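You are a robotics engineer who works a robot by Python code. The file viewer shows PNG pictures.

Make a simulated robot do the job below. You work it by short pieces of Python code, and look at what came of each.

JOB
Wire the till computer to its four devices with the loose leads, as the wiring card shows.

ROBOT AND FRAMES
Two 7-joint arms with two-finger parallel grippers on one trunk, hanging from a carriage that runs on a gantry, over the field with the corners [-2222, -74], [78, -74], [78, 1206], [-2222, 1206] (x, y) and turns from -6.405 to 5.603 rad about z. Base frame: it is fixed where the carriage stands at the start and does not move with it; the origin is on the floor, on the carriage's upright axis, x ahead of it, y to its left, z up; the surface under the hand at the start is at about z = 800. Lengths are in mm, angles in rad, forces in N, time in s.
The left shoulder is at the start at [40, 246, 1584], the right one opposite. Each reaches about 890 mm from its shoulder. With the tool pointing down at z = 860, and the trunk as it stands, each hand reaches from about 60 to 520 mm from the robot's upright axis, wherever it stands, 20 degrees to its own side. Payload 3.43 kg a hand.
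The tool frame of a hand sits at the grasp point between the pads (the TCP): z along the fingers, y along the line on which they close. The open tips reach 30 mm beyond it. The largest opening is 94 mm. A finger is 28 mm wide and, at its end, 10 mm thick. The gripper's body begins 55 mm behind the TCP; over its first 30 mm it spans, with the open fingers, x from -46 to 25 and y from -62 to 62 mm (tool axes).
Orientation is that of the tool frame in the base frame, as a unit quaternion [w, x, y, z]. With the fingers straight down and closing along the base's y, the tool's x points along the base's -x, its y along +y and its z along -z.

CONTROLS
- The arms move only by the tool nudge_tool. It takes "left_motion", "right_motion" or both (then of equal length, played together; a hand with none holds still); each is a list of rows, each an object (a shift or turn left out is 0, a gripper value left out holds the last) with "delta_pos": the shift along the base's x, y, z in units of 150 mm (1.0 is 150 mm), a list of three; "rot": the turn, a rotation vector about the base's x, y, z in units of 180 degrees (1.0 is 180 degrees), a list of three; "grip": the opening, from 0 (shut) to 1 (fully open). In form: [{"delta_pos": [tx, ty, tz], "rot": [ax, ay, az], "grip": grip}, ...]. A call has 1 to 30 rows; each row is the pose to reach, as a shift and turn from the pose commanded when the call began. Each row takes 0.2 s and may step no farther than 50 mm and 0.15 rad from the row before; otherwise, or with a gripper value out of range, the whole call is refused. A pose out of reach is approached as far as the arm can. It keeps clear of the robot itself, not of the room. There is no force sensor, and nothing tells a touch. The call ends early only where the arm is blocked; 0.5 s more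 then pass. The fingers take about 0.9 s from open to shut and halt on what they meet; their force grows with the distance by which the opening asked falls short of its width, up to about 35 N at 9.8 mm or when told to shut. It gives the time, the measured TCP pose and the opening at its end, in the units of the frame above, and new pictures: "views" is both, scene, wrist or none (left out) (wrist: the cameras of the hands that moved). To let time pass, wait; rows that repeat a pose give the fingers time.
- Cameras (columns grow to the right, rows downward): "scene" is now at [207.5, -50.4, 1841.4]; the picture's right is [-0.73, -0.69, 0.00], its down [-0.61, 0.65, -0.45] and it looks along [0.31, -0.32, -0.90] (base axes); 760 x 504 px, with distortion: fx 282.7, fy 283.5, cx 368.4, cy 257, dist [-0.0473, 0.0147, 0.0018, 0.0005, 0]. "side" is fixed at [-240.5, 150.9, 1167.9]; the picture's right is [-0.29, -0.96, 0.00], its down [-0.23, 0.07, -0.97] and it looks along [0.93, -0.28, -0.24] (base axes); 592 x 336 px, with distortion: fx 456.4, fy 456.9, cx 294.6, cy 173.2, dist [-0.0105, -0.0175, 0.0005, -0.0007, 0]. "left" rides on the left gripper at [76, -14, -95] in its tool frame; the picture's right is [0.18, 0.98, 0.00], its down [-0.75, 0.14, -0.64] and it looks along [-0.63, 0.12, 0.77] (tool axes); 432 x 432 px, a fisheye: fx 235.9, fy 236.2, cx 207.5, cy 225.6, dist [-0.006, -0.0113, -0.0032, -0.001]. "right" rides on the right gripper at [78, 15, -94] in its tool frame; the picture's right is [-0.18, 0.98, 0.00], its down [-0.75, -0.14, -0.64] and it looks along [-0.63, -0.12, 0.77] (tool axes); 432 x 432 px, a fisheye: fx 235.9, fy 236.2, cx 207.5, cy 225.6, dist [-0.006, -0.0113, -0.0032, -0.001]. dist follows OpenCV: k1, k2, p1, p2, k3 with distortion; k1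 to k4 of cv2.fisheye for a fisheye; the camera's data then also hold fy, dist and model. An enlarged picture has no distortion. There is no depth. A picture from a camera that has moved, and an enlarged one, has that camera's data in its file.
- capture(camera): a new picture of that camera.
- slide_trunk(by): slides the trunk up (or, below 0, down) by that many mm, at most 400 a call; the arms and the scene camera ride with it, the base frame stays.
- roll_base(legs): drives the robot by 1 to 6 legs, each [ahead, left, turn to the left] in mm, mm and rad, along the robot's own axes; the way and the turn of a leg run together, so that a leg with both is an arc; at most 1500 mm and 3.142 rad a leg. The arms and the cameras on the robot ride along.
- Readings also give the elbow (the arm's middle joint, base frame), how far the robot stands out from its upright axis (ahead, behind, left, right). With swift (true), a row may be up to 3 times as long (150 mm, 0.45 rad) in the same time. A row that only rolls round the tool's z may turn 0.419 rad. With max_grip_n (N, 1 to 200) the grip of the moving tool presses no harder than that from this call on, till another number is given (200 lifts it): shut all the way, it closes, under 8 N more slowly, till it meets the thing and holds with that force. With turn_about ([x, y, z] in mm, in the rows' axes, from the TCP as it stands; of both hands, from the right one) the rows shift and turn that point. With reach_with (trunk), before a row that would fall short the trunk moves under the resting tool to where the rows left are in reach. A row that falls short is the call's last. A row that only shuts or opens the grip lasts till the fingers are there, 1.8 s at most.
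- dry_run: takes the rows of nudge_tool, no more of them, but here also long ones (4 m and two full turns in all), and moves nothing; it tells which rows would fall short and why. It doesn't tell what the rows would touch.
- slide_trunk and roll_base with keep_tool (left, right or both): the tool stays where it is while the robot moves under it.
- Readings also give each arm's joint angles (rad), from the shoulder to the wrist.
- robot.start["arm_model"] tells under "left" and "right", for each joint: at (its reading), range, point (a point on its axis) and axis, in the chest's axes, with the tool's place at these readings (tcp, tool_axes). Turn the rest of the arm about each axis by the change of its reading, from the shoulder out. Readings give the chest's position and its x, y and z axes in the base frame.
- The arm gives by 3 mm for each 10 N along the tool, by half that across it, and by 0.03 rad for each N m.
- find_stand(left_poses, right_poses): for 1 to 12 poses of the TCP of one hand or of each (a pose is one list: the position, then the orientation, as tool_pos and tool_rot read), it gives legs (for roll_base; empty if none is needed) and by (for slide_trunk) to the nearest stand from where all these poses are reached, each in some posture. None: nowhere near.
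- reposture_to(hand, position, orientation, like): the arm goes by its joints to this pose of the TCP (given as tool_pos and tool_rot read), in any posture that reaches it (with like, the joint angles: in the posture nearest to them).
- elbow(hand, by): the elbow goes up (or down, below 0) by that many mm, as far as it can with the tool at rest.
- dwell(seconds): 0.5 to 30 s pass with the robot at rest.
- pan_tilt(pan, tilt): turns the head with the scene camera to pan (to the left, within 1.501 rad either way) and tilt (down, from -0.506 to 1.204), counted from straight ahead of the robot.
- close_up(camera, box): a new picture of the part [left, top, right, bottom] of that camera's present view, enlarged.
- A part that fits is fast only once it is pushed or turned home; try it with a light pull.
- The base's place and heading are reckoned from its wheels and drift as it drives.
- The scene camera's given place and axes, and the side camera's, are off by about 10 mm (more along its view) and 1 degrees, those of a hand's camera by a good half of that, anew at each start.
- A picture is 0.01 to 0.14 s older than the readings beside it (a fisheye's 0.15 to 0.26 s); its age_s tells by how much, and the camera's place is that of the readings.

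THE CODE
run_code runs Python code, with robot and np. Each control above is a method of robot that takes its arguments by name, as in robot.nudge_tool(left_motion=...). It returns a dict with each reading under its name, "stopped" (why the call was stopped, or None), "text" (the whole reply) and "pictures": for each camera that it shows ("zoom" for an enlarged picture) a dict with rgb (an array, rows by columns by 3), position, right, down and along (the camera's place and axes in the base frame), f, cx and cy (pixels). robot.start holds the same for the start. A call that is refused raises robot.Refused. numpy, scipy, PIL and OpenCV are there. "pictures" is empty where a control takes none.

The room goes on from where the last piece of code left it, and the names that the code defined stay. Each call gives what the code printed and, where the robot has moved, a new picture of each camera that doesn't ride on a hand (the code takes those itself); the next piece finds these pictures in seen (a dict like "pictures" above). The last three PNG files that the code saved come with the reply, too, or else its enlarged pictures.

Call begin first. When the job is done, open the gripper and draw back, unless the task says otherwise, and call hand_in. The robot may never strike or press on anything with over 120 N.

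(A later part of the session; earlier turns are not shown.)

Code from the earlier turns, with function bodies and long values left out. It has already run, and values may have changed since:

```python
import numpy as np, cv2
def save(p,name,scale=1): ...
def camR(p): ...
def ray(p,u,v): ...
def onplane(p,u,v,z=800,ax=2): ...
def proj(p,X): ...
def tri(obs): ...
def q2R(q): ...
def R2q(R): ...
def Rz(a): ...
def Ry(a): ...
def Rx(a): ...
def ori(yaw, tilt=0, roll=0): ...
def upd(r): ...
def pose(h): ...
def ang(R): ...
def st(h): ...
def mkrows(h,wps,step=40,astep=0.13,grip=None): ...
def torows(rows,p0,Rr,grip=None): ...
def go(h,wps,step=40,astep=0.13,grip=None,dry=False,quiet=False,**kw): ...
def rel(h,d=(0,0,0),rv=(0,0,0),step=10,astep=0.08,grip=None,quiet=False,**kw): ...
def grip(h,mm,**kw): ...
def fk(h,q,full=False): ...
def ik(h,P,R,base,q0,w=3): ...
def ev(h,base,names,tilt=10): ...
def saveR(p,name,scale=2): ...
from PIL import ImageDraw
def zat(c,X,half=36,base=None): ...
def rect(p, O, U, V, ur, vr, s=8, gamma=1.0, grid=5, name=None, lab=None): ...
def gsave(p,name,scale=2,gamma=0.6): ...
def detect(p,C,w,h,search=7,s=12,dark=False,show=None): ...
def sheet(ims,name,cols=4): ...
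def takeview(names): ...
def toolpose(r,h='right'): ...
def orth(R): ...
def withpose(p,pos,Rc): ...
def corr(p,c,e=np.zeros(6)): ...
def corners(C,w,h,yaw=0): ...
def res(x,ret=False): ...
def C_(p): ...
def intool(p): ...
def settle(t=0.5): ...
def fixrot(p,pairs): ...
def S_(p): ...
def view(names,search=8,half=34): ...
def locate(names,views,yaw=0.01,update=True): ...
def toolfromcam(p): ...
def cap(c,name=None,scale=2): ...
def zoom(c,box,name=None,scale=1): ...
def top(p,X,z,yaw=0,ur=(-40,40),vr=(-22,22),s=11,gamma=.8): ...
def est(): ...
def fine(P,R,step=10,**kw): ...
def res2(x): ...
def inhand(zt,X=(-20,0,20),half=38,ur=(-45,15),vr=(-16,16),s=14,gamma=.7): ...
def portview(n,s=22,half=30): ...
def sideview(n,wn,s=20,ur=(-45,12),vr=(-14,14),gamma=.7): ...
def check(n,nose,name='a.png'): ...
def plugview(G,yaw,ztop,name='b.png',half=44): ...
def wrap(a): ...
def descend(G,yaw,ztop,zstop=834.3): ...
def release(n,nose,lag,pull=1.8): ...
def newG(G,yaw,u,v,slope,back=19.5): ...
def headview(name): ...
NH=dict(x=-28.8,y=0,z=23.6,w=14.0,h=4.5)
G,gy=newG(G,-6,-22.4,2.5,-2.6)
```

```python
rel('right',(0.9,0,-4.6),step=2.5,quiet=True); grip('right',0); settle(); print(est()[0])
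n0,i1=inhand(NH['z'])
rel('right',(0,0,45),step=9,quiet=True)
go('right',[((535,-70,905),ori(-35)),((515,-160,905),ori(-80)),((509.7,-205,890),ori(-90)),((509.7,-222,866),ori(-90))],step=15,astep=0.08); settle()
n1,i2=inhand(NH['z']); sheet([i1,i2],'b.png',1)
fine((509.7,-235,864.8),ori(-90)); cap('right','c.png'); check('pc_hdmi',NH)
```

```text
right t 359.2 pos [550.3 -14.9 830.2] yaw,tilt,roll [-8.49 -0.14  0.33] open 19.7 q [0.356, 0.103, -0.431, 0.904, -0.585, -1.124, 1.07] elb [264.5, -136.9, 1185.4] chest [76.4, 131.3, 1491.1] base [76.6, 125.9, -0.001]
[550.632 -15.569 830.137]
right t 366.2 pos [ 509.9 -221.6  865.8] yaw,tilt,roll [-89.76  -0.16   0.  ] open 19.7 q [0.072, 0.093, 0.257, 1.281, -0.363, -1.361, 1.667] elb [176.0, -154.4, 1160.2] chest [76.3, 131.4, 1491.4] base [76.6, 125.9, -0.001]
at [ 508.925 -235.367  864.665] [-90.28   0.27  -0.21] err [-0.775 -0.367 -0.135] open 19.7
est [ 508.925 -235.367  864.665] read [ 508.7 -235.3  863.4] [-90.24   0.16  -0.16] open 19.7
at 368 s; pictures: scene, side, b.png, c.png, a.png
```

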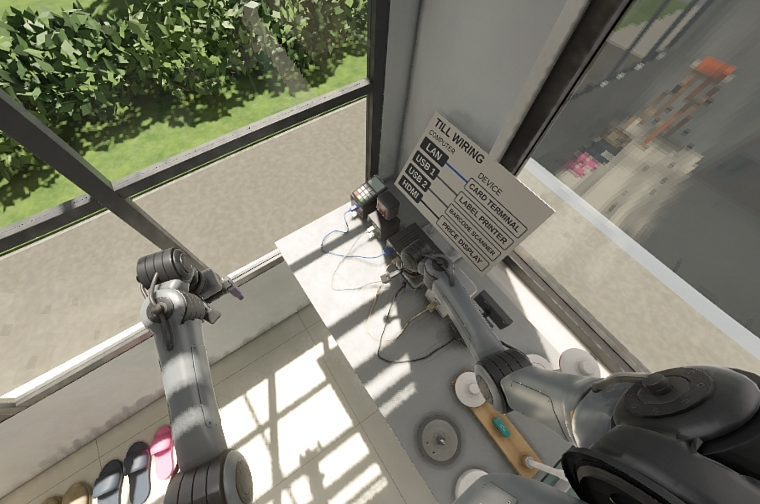

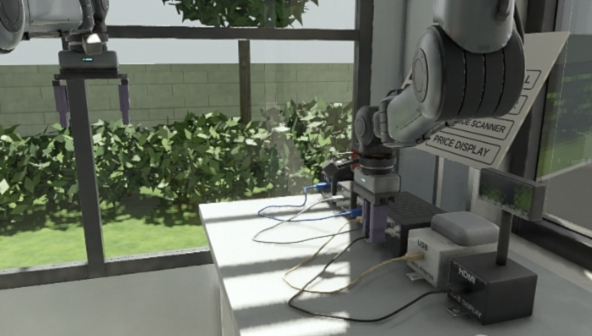

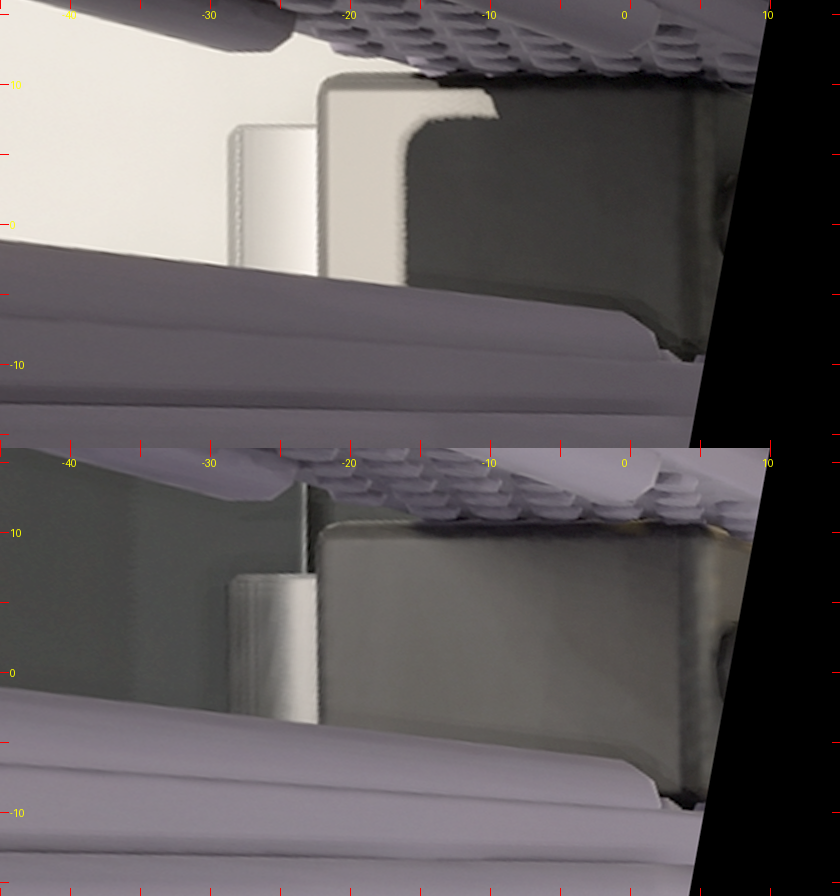

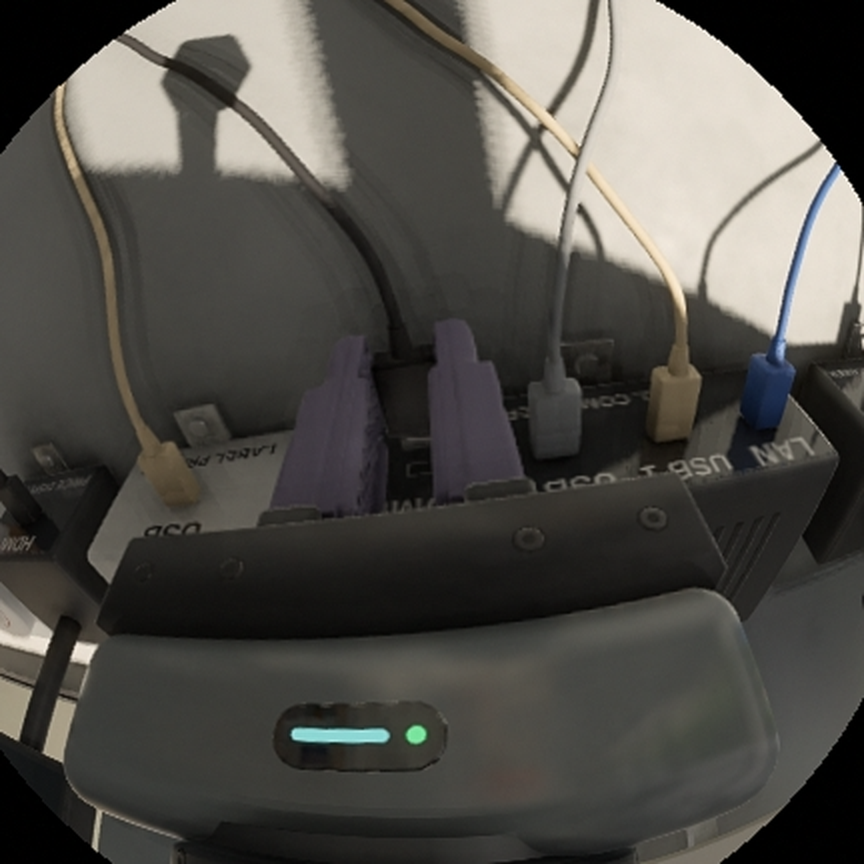

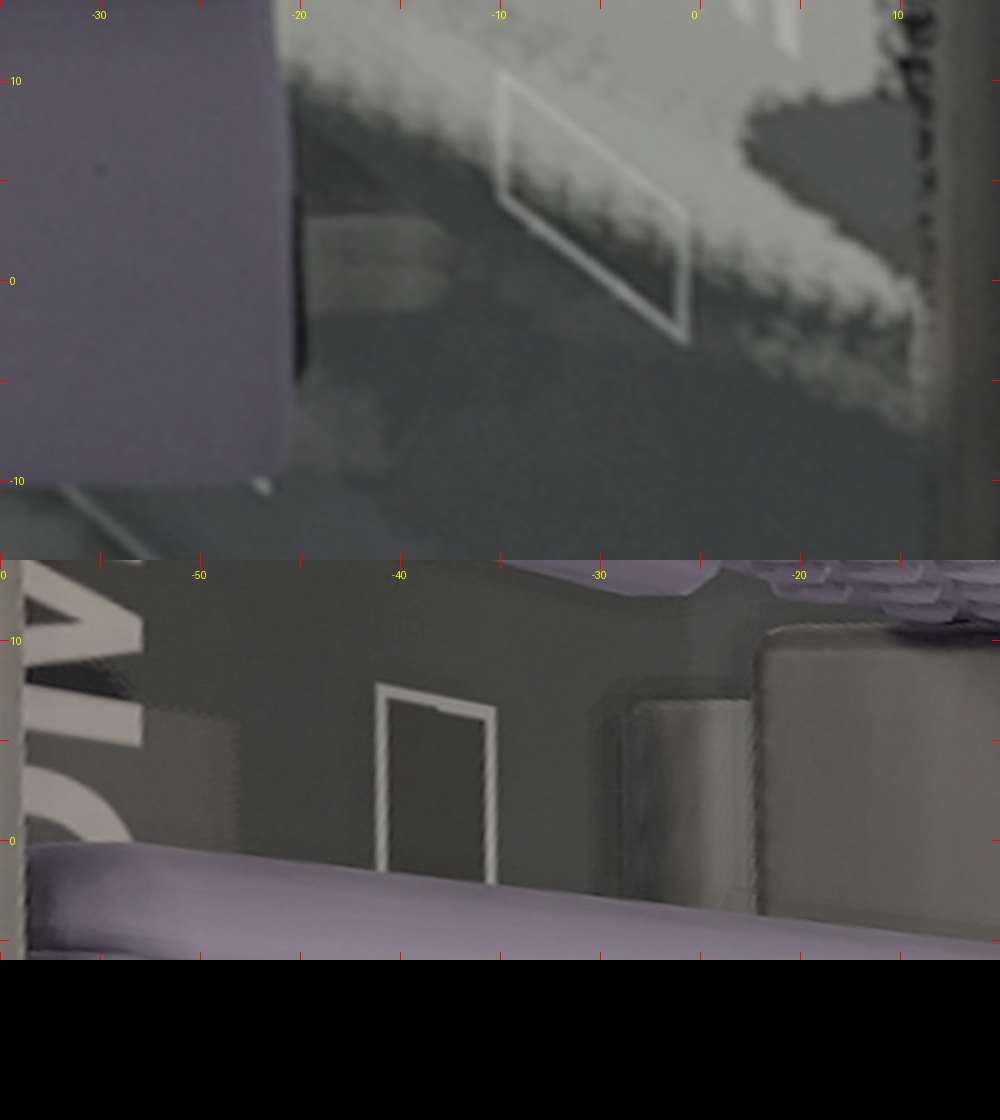

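```python
rel('right',(0.6,-9.3,-0.5),step=3); settle(); check('pc_hdmi',NH)
```

```text
right t 369.0 pos [ 511.5 -244.4  864.6] yaw,tilt,roll [-90.24   0.24  -0.08] open 19.7 q [0.089, 0.113, 0.29, 1.246, -0.37, -1.354, 1.642] elb [180.5, -164.4, 1160.7] chest [76.4, 131.3, 1491.4] base [76.6, 125.9, -0.001]
est [ 510.95  -244.387  864.236] read [ 511.3 -244.3  864.5] [-90.24   0.16  -0.16] open 19.7
at 370 s; pictures: scene, side, a.png
```

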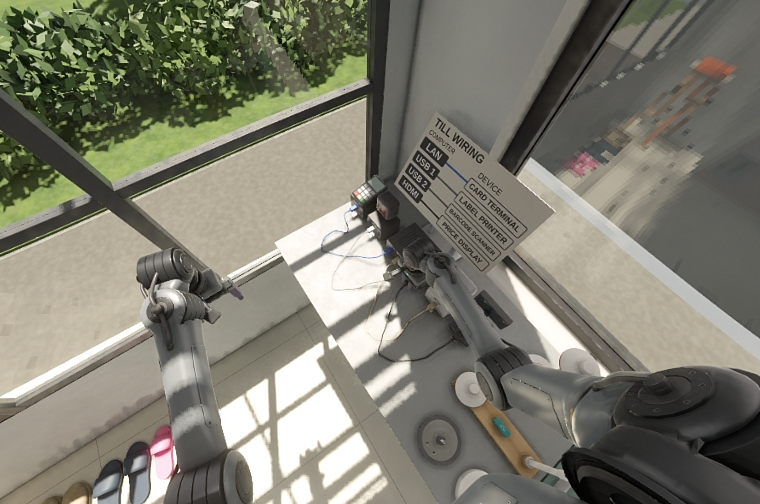

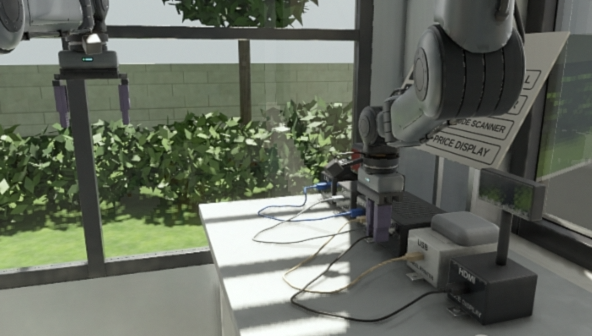

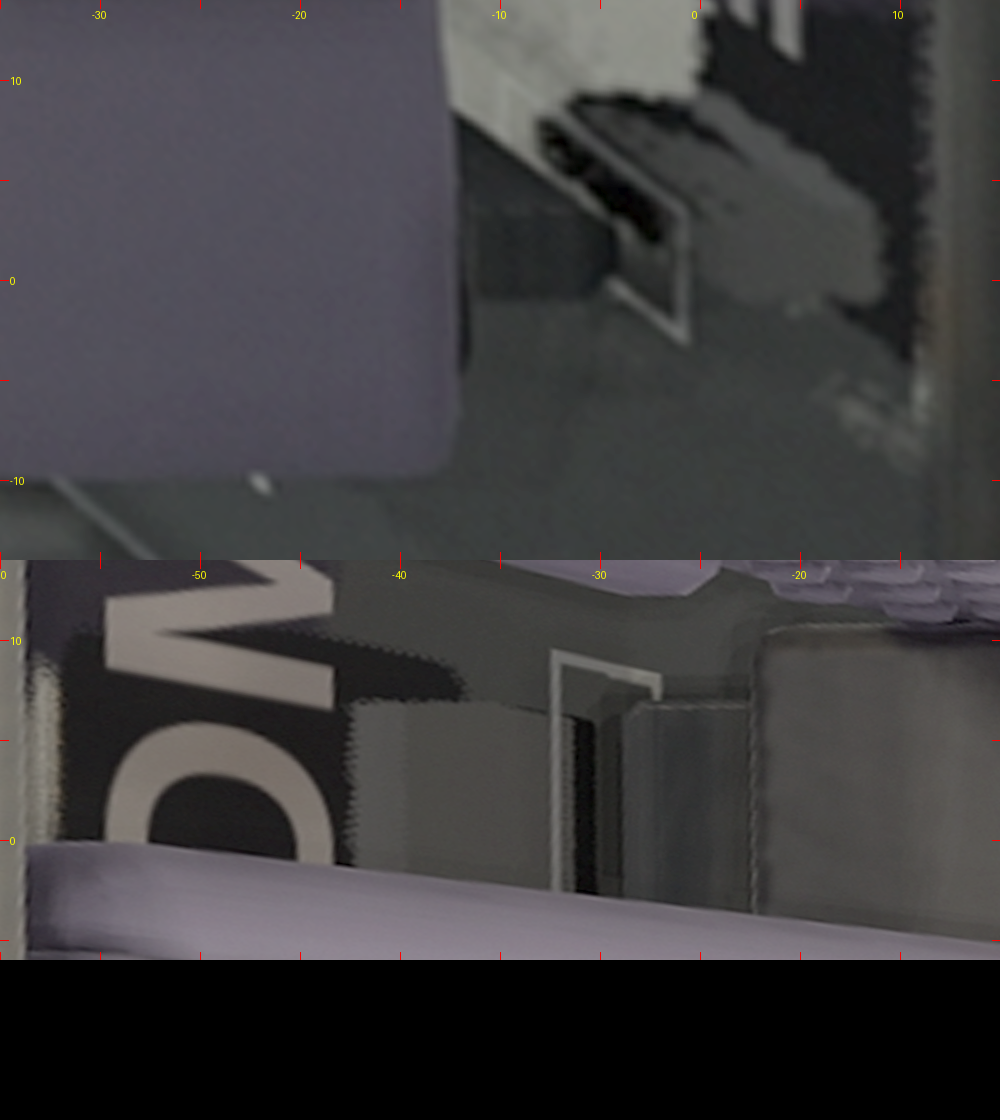

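```python
rel('right',(-1.0,0,-0.2),step=3); settle(); check('pc_hdmi',NH)
```

```text
right t 370.2 pos [ 507.5 -243.8  864.2] yaw,tilt,roll [-90.24   0.16  -0.16] open 19.7 q [0.084, 0.112, 0.291, 1.253, -0.37, -1.356, 1.642] elb [175.9, -163.3, 1159.1] chest [76.4, 131.3, 1491.4] base [76.6, 125.9, -0.001]
est [ 508.167 -243.417  864.375] read [ 508.  -243.3  864.2] [-90.24   0.16  -0.16] open 19.7
at 371 s; pictures: scene, side, a.png
```

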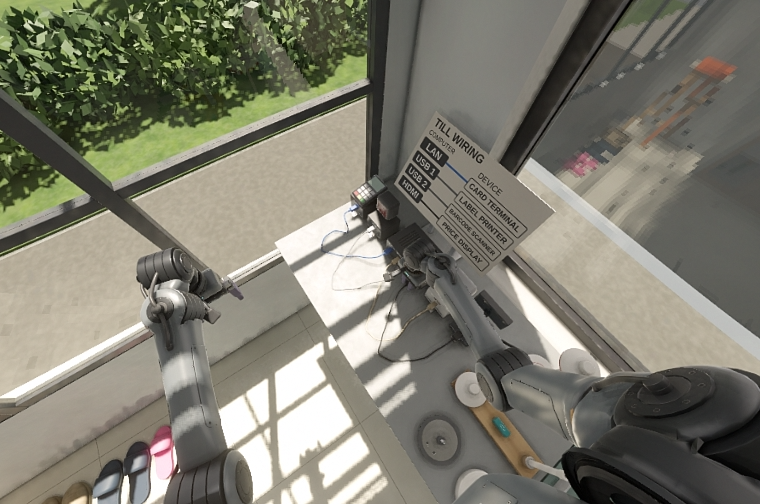

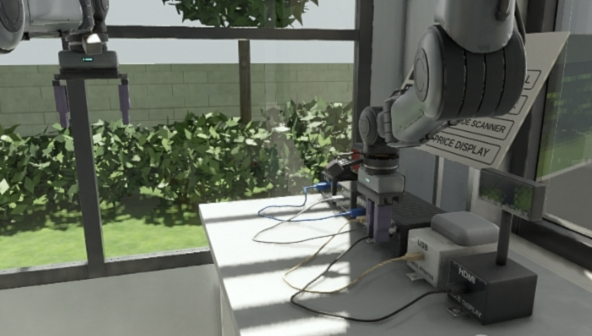

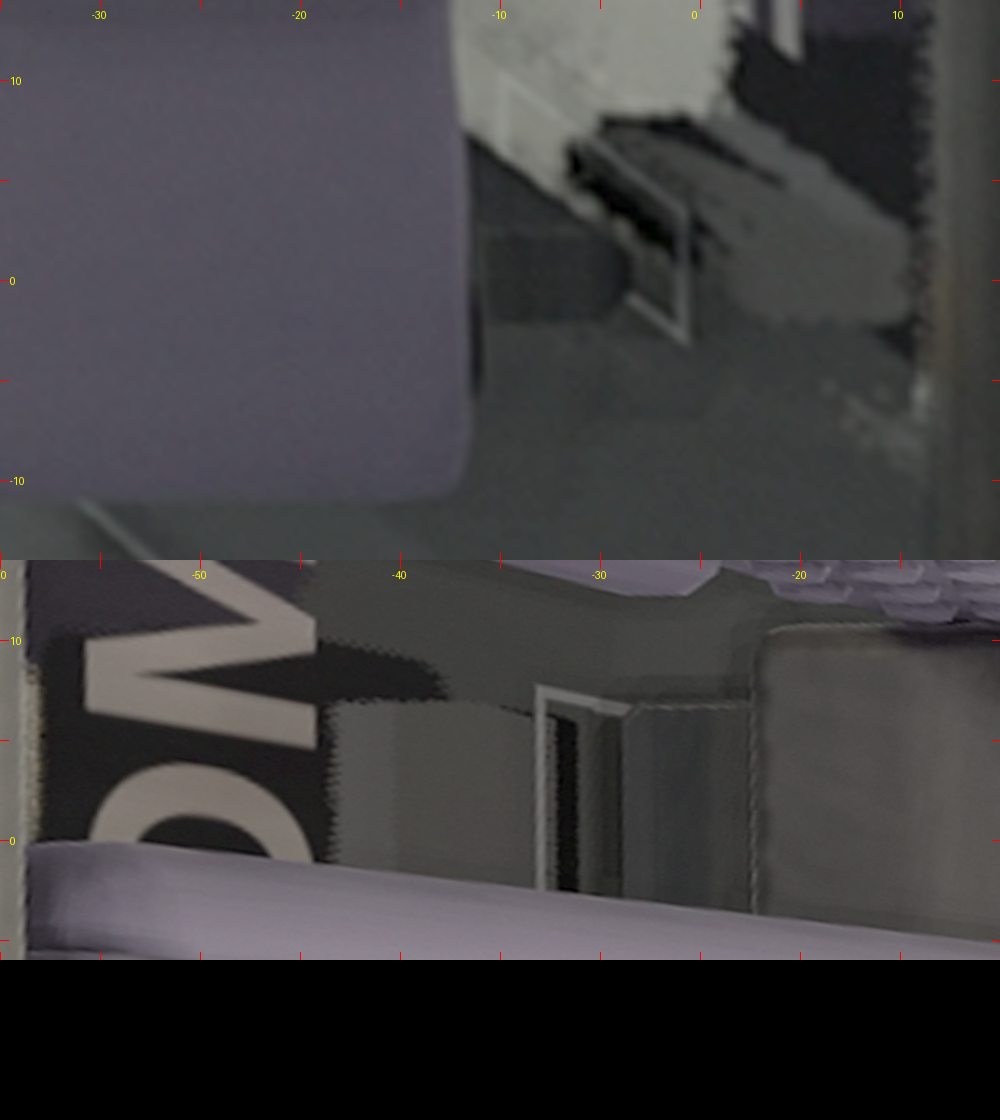

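```python
rel('right',(0,-11,0),step=1.2); settle(0.5); check('pc_hdmi',NH)
```

```text
right t 372.9 pos [ 510.6 -249.2  865.5] yaw,tilt,roll [-90.    -0.24  -0.08] open 19.7 q [0.091, 0.115, 0.318, 1.243, -0.382, -1.353, 1.623] elb [179.9, -164.2, 1158.2] chest [77.1, 130.9, 1492.3] base [76.6, 126.0, -0.001]
est [ 510.211 -250.407  864.928] read [ 510.5 -249.3  865.5] [-90.    -0.24   0.08] open 19.7
at 373 s; pictures: scene, side, a.png
```

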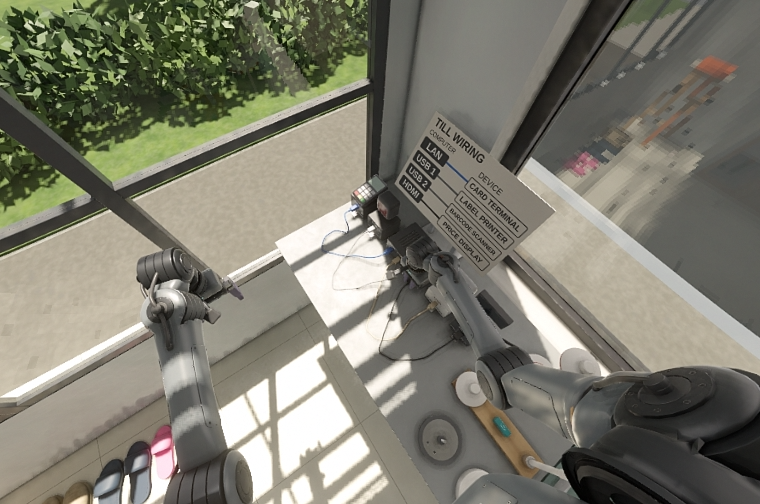

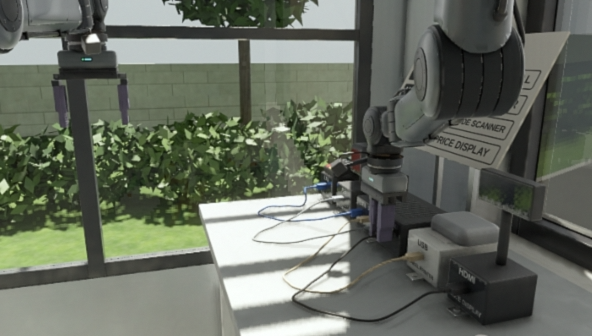

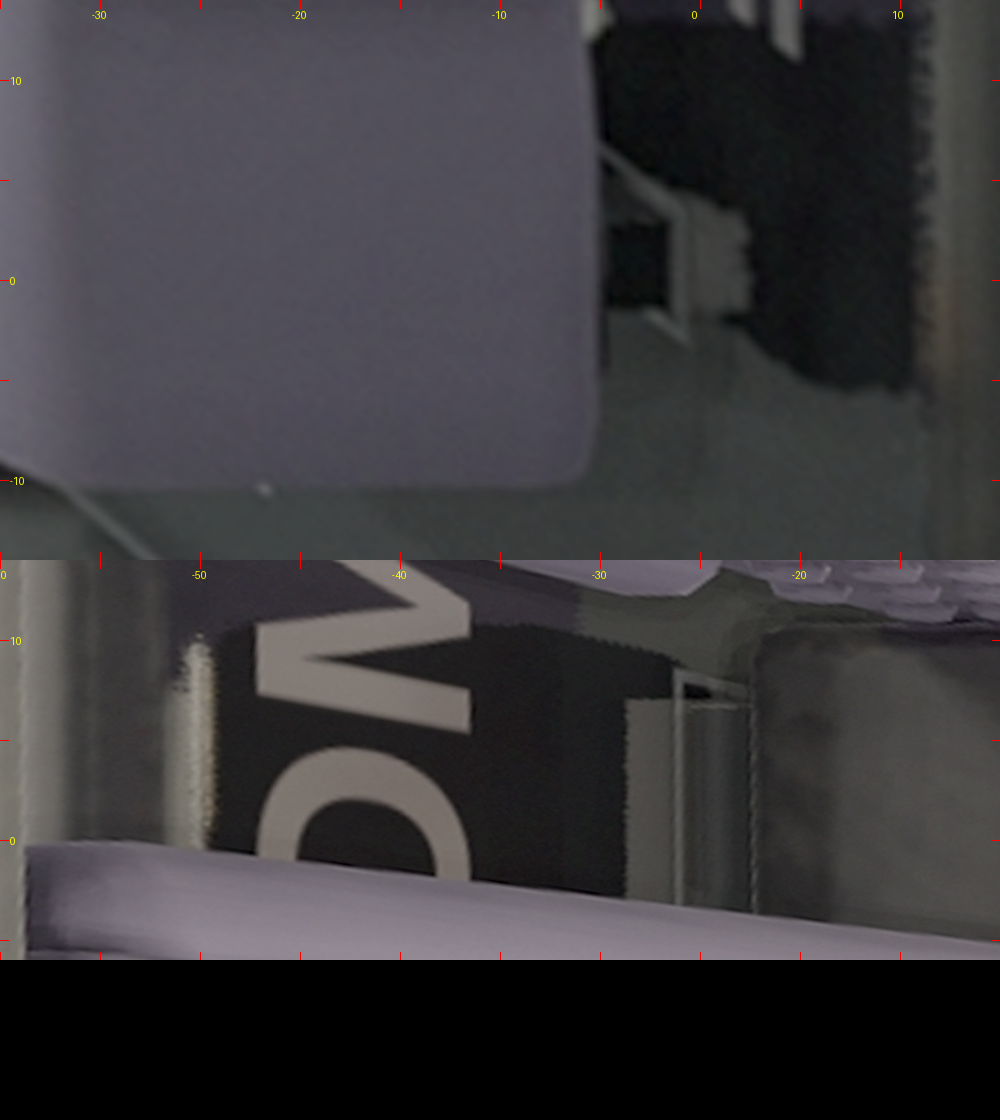

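```python
rel('right',(0,-6,0),step=1.0); settle(); check('pc_hdmi',NH)
```

```text
right t 374.8 pos [ 509.6 -255.4  864.3] yaw,tilt,roll [-90.    -0.32   0.  ] open 19.7 q [0.096, 0.117, 0.332, 1.236, -0.389, -1.351, 1.614] elb [179.4, -165.3, 1158.1] chest [77.1, 130.9, 1492.2] base [76.6, 125.9, -0.001]
est [ 510.075 -255.223  864.23 ] read [ 509.6 -255.5  864.3] [-90.    -0.32   0.  ] open 19.7
at 375 s; pictures: scene, side, a.png
```

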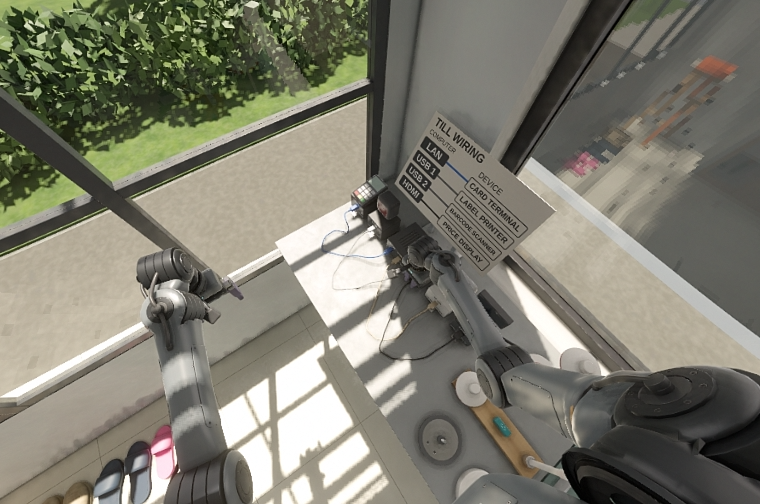

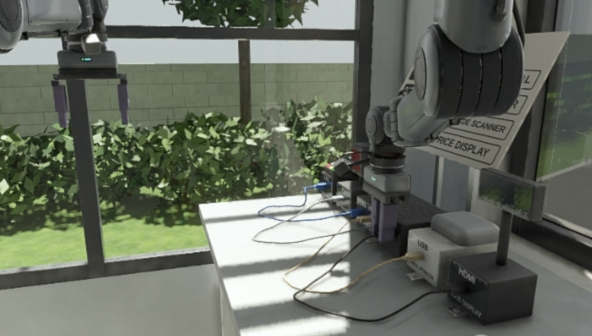

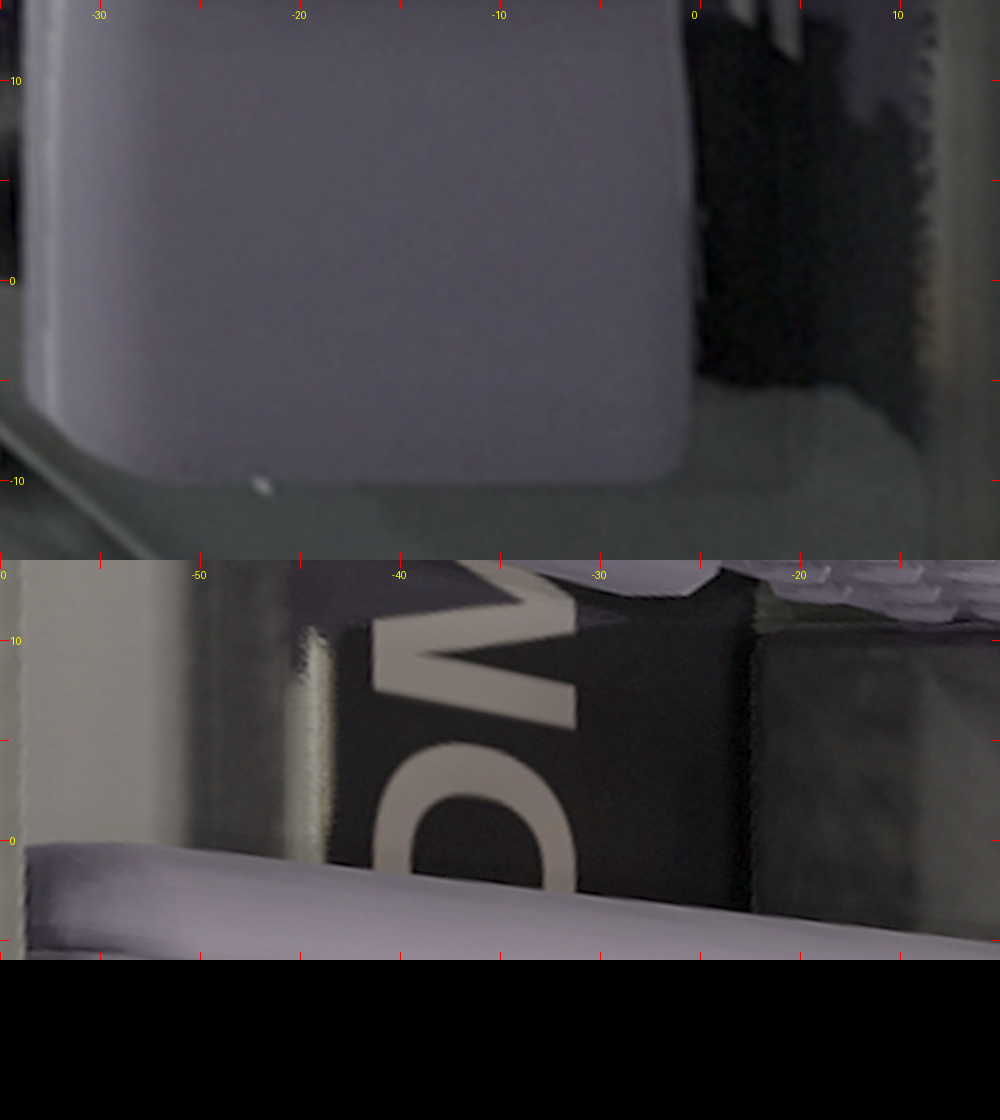

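```python
release('pc_hdmi',NH,5.4)
grip('right',94)
go('right',[((540,-140,935),ori(-90,22))],step=25); settle()
cap('right','b.png')
go('right',[((480,-40,1050),ori(-60,0)),((430,-100,1130),ori(-20,0))],step=30); settle(2)
ims=[]
for n in ['term','scan','pc_lan','pc_usb1','pc_usb2','pc_hdmi','prn','disp']:
    zs,I=sideview(n,14,ur=(-42,12),s=10,vr=(-12,16)); ImageDraw.Draw(I).text((230,255),n,fill=(0,255,0)); ims.append(I)
sheet(ims,'a.png',2)
```

```text
under pull [ 509.872 -255.274  864.165]
right t 378.4 pos [ 508.1 -255.5  863.8] yaw,tilt,roll [-90.16   0.24   0.08] open 37.1 q [0.089, 0.119, 0.321, 1.241, -0.379, -1.346, 1.618] elb [179.9, -164.7, 1158.8] chest [76.3, 129.3, 1491.2] base [76.6, 125.9, -0.001]
right t 381.7 pos [ 508.8 -196.1  914.2] yaw,tilt,roll [-90.16   0.24   0.08] open 37.1 q [0.028, 0.03, 0.255, 1.487, -0.351, -1.515, 1.672] elb [156.4, -134.3, 1153.4] chest [76.2, 129.4, 1491.2] base [76.6, 125.9, -0.001]
right t 383.6 pos [ 509.1 -196.4  914.2] yaw,tilt,roll [-90.16   0.16   0.16] open 93.7 q [0.03, 0.028, 0.257, 1.485, -0.351, -1.515, 1.67] elb [157.8, -132.1, 1155.3] chest [76.3, 129.3, 1491.2] base [76.6, 125.9, -0.001]
right t 384.8 pos [ 539.4 -141.8  934.9] yaw,tilt,roll [-90.17  21.78  -0.05] open 93.7 q [0.188, 0.295, -0.45, 1.431, -0.087, -1.632, 2.054] elb [206.3, -200.4, 1173.3] chest [76.2, 129.3, 1491.2] base [76.5, 125.9, -0.001]
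SHORT time: 387.8
left_tool_pos: [675.4, 257.5, 1082.9]
left_tool_rot: [0.0, -0.003, 1.0, 0.0]
left_opening: 93.7
left_joint angles: [0.574, -0.119, -0.169, 1.203, -0.033, -1.787, 0.239]
left_elbow: [322.5, 329.5, 1224.9]
right_tool_pos: [456.8, -65.5, 1085.8]
right_tool_rot: [0.004, 0.357, 0.934, -0.002]
right_opening: 93.7
right_joint angles: [-0.087, 0.012, -0.141, 2.101, -0.017, -2.009, 0.894]
right_elbow: [120.0, -114.7, 1151.0]
right hand out of reach, approached as far as the arm can: row 9 (row 9: joint 6 at its end (1 is at the shoulder); short by 5.0 mm and 0.035 rad)
right joints allow a turn about the tool's z of: [2.269, -0.349]
trunk travel left (down, up): [-644.0, 137.0]
robot x, y, heading: [76.6, 126.0, -0.001]
stands out: [646.0, 94.0, 310.0, 305.0]
chest position: [76.9, 129.6, 1490.2]
chest axes: [[1.0, 0.0056, 0.0], [-0.0056, 1.0, 0.0], [0.0, 0.0, 1.0]]
head pan, tilt: [-0.6, 1.101]
right t 387.8 pos [ 456.8  -65.5 1085.8] yaw,tilt,roll [-41.84   0.51  -0.05] open 93.7 q [-0.087, 0.012, -0.141, 2.101, -0.017, -2.009, 0.894] elb [120.0, -114.7, 1151.0] chest [76.9, 129.6, 1490.2] base [76.6, 126.0, -0.001]
at 390 s; pictures: scene, side, c.png, b.png, a.png
```

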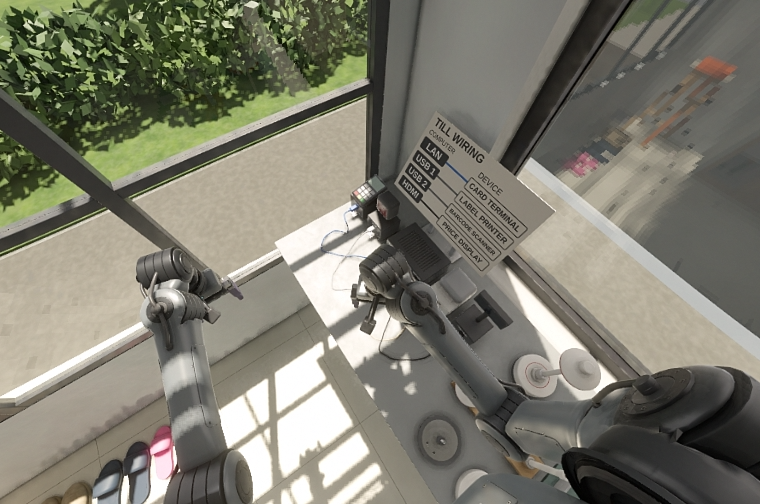

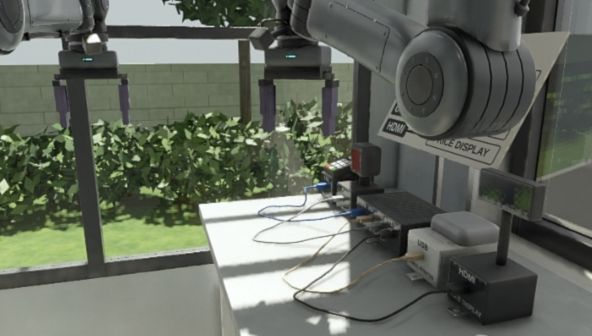

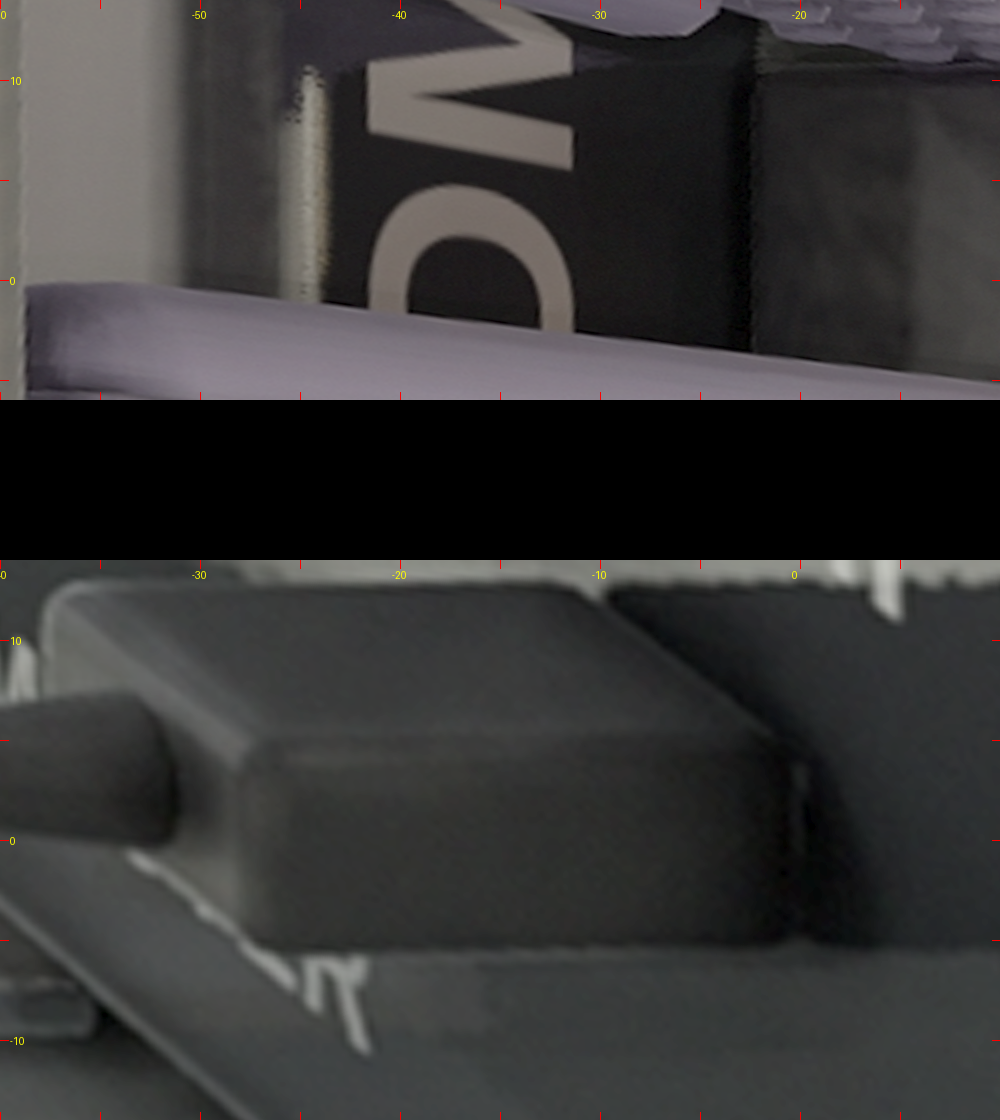

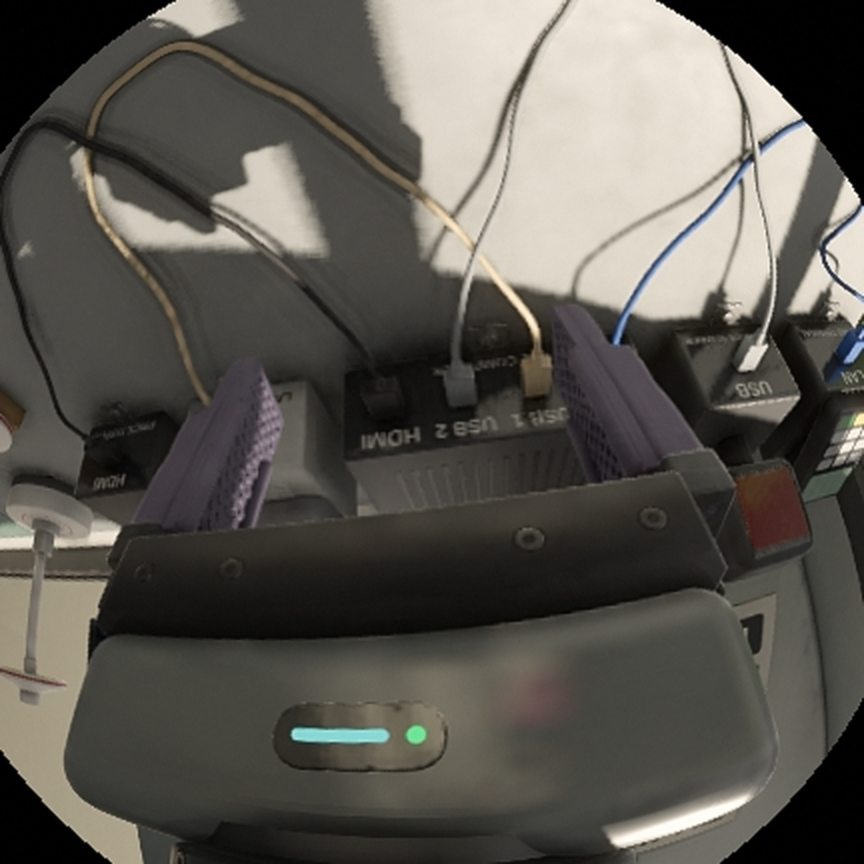

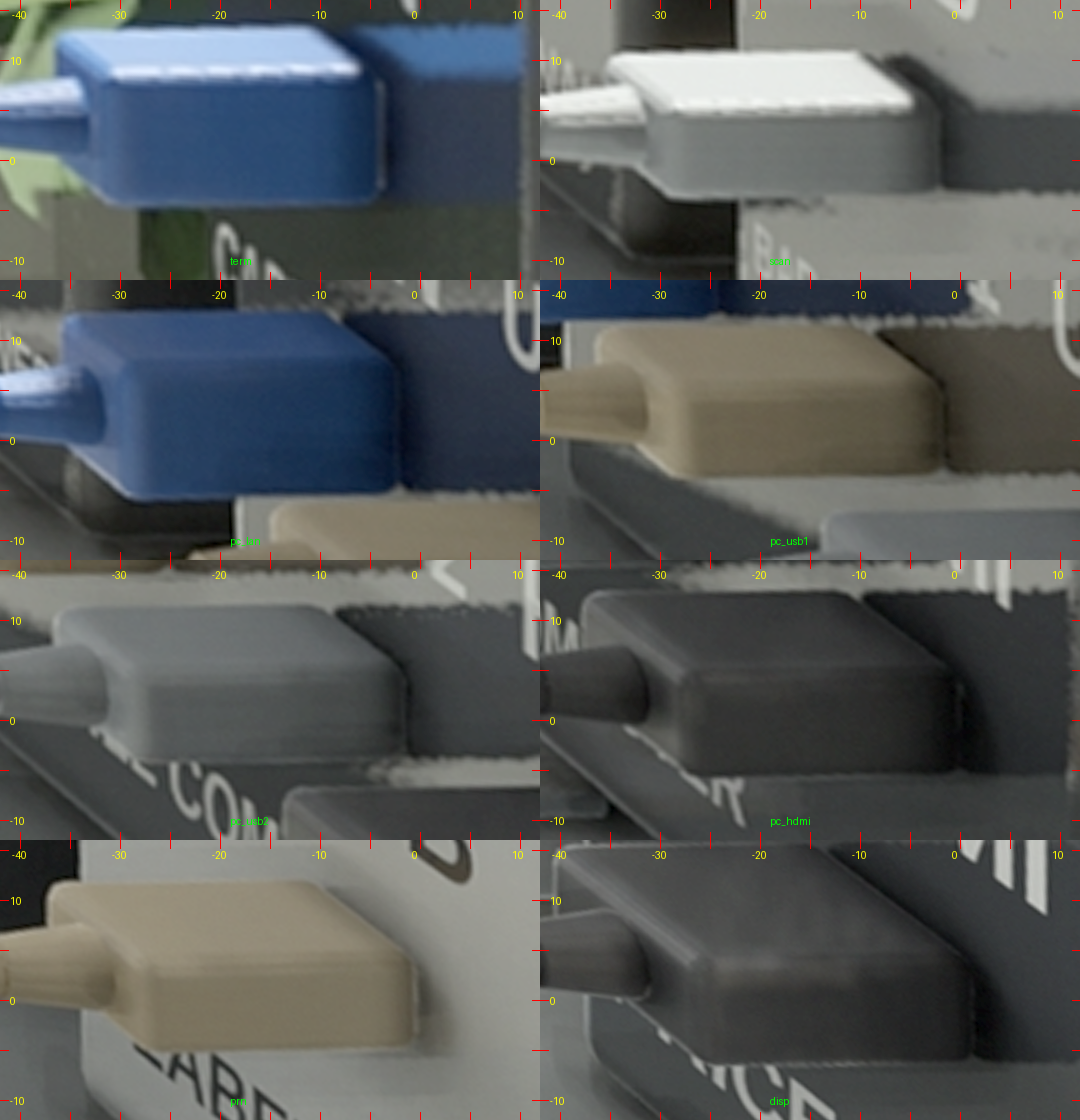

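```python
upd(robot.slide_trunk(by=90)); settle(3); st('right'); st('left')
zoom('side',[230,150,550,336],'a.png',1.8);
```

```text
right t 394.4 pos [ 455.9  -66.1 1176.5] yaw,tilt,roll [-41.48   0.44  -0.2 ] open 93.7 q [-0.084, 0.019, -0.148, 2.098, -0.002, -2.009, 0.88] elb [118.0, -116.0, 1240.4] chest [76.5, 130.3, 1581.1] base [76.6, 125.9, -0.001]
left t 394.4 pos [ 675.3  258.8 1172.7] yaw,tilt,roll [ 0.34 -0.    0.  ] open 93.7 q [0.576, -0.119, -0.176, 1.201, -0.009, -1.785, 0.22] elb [325.3, 331.8, 1316.4] chest [76.5, 130.3, 1581.1] base [76.6, 125.9, -0.001]
at 394 s; pictures: scene, side, a.png
```

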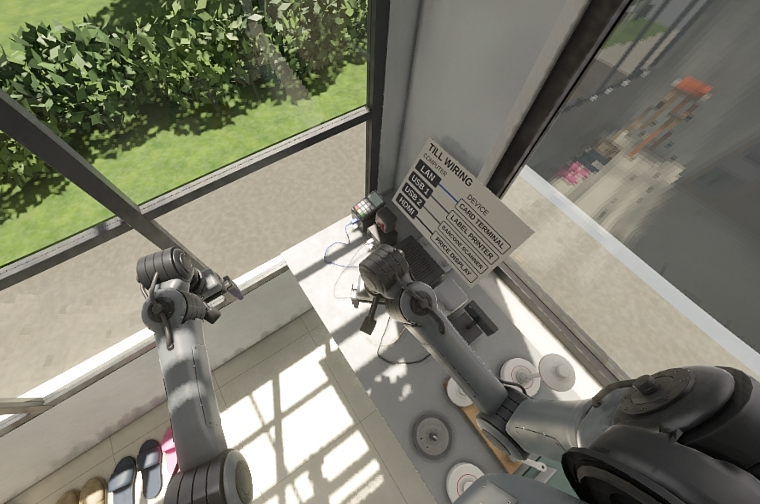

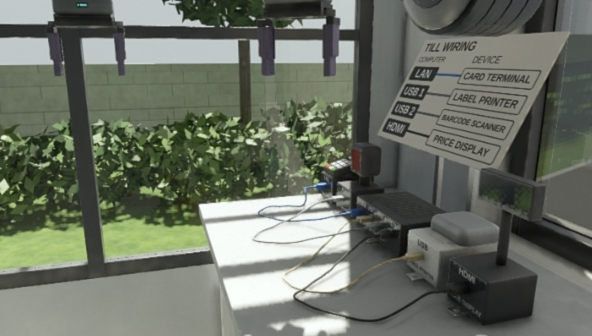

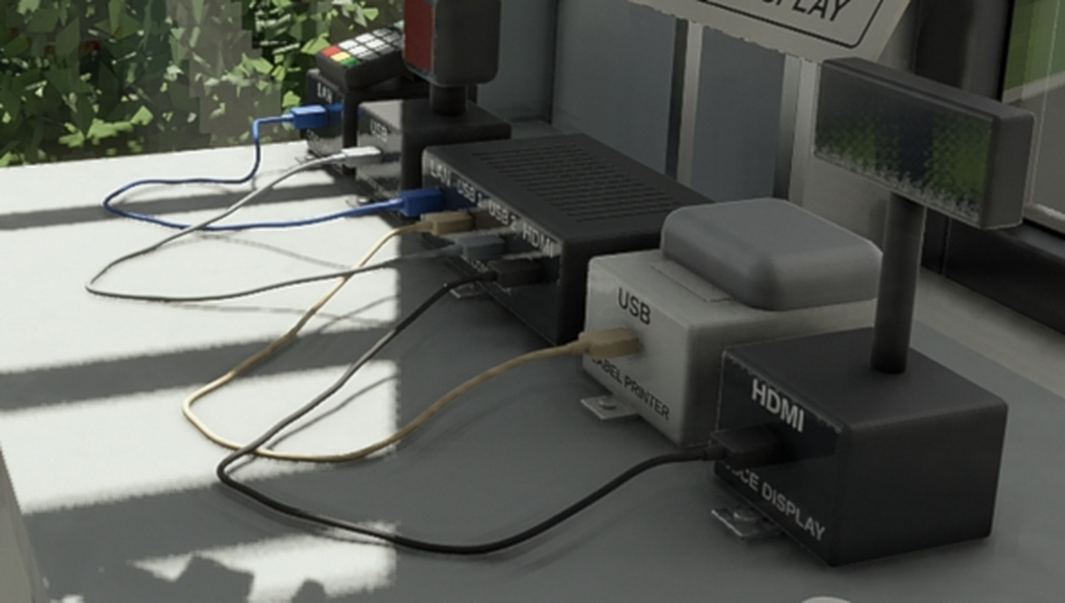

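Request:
hand_in()

```text
Handed in.
```

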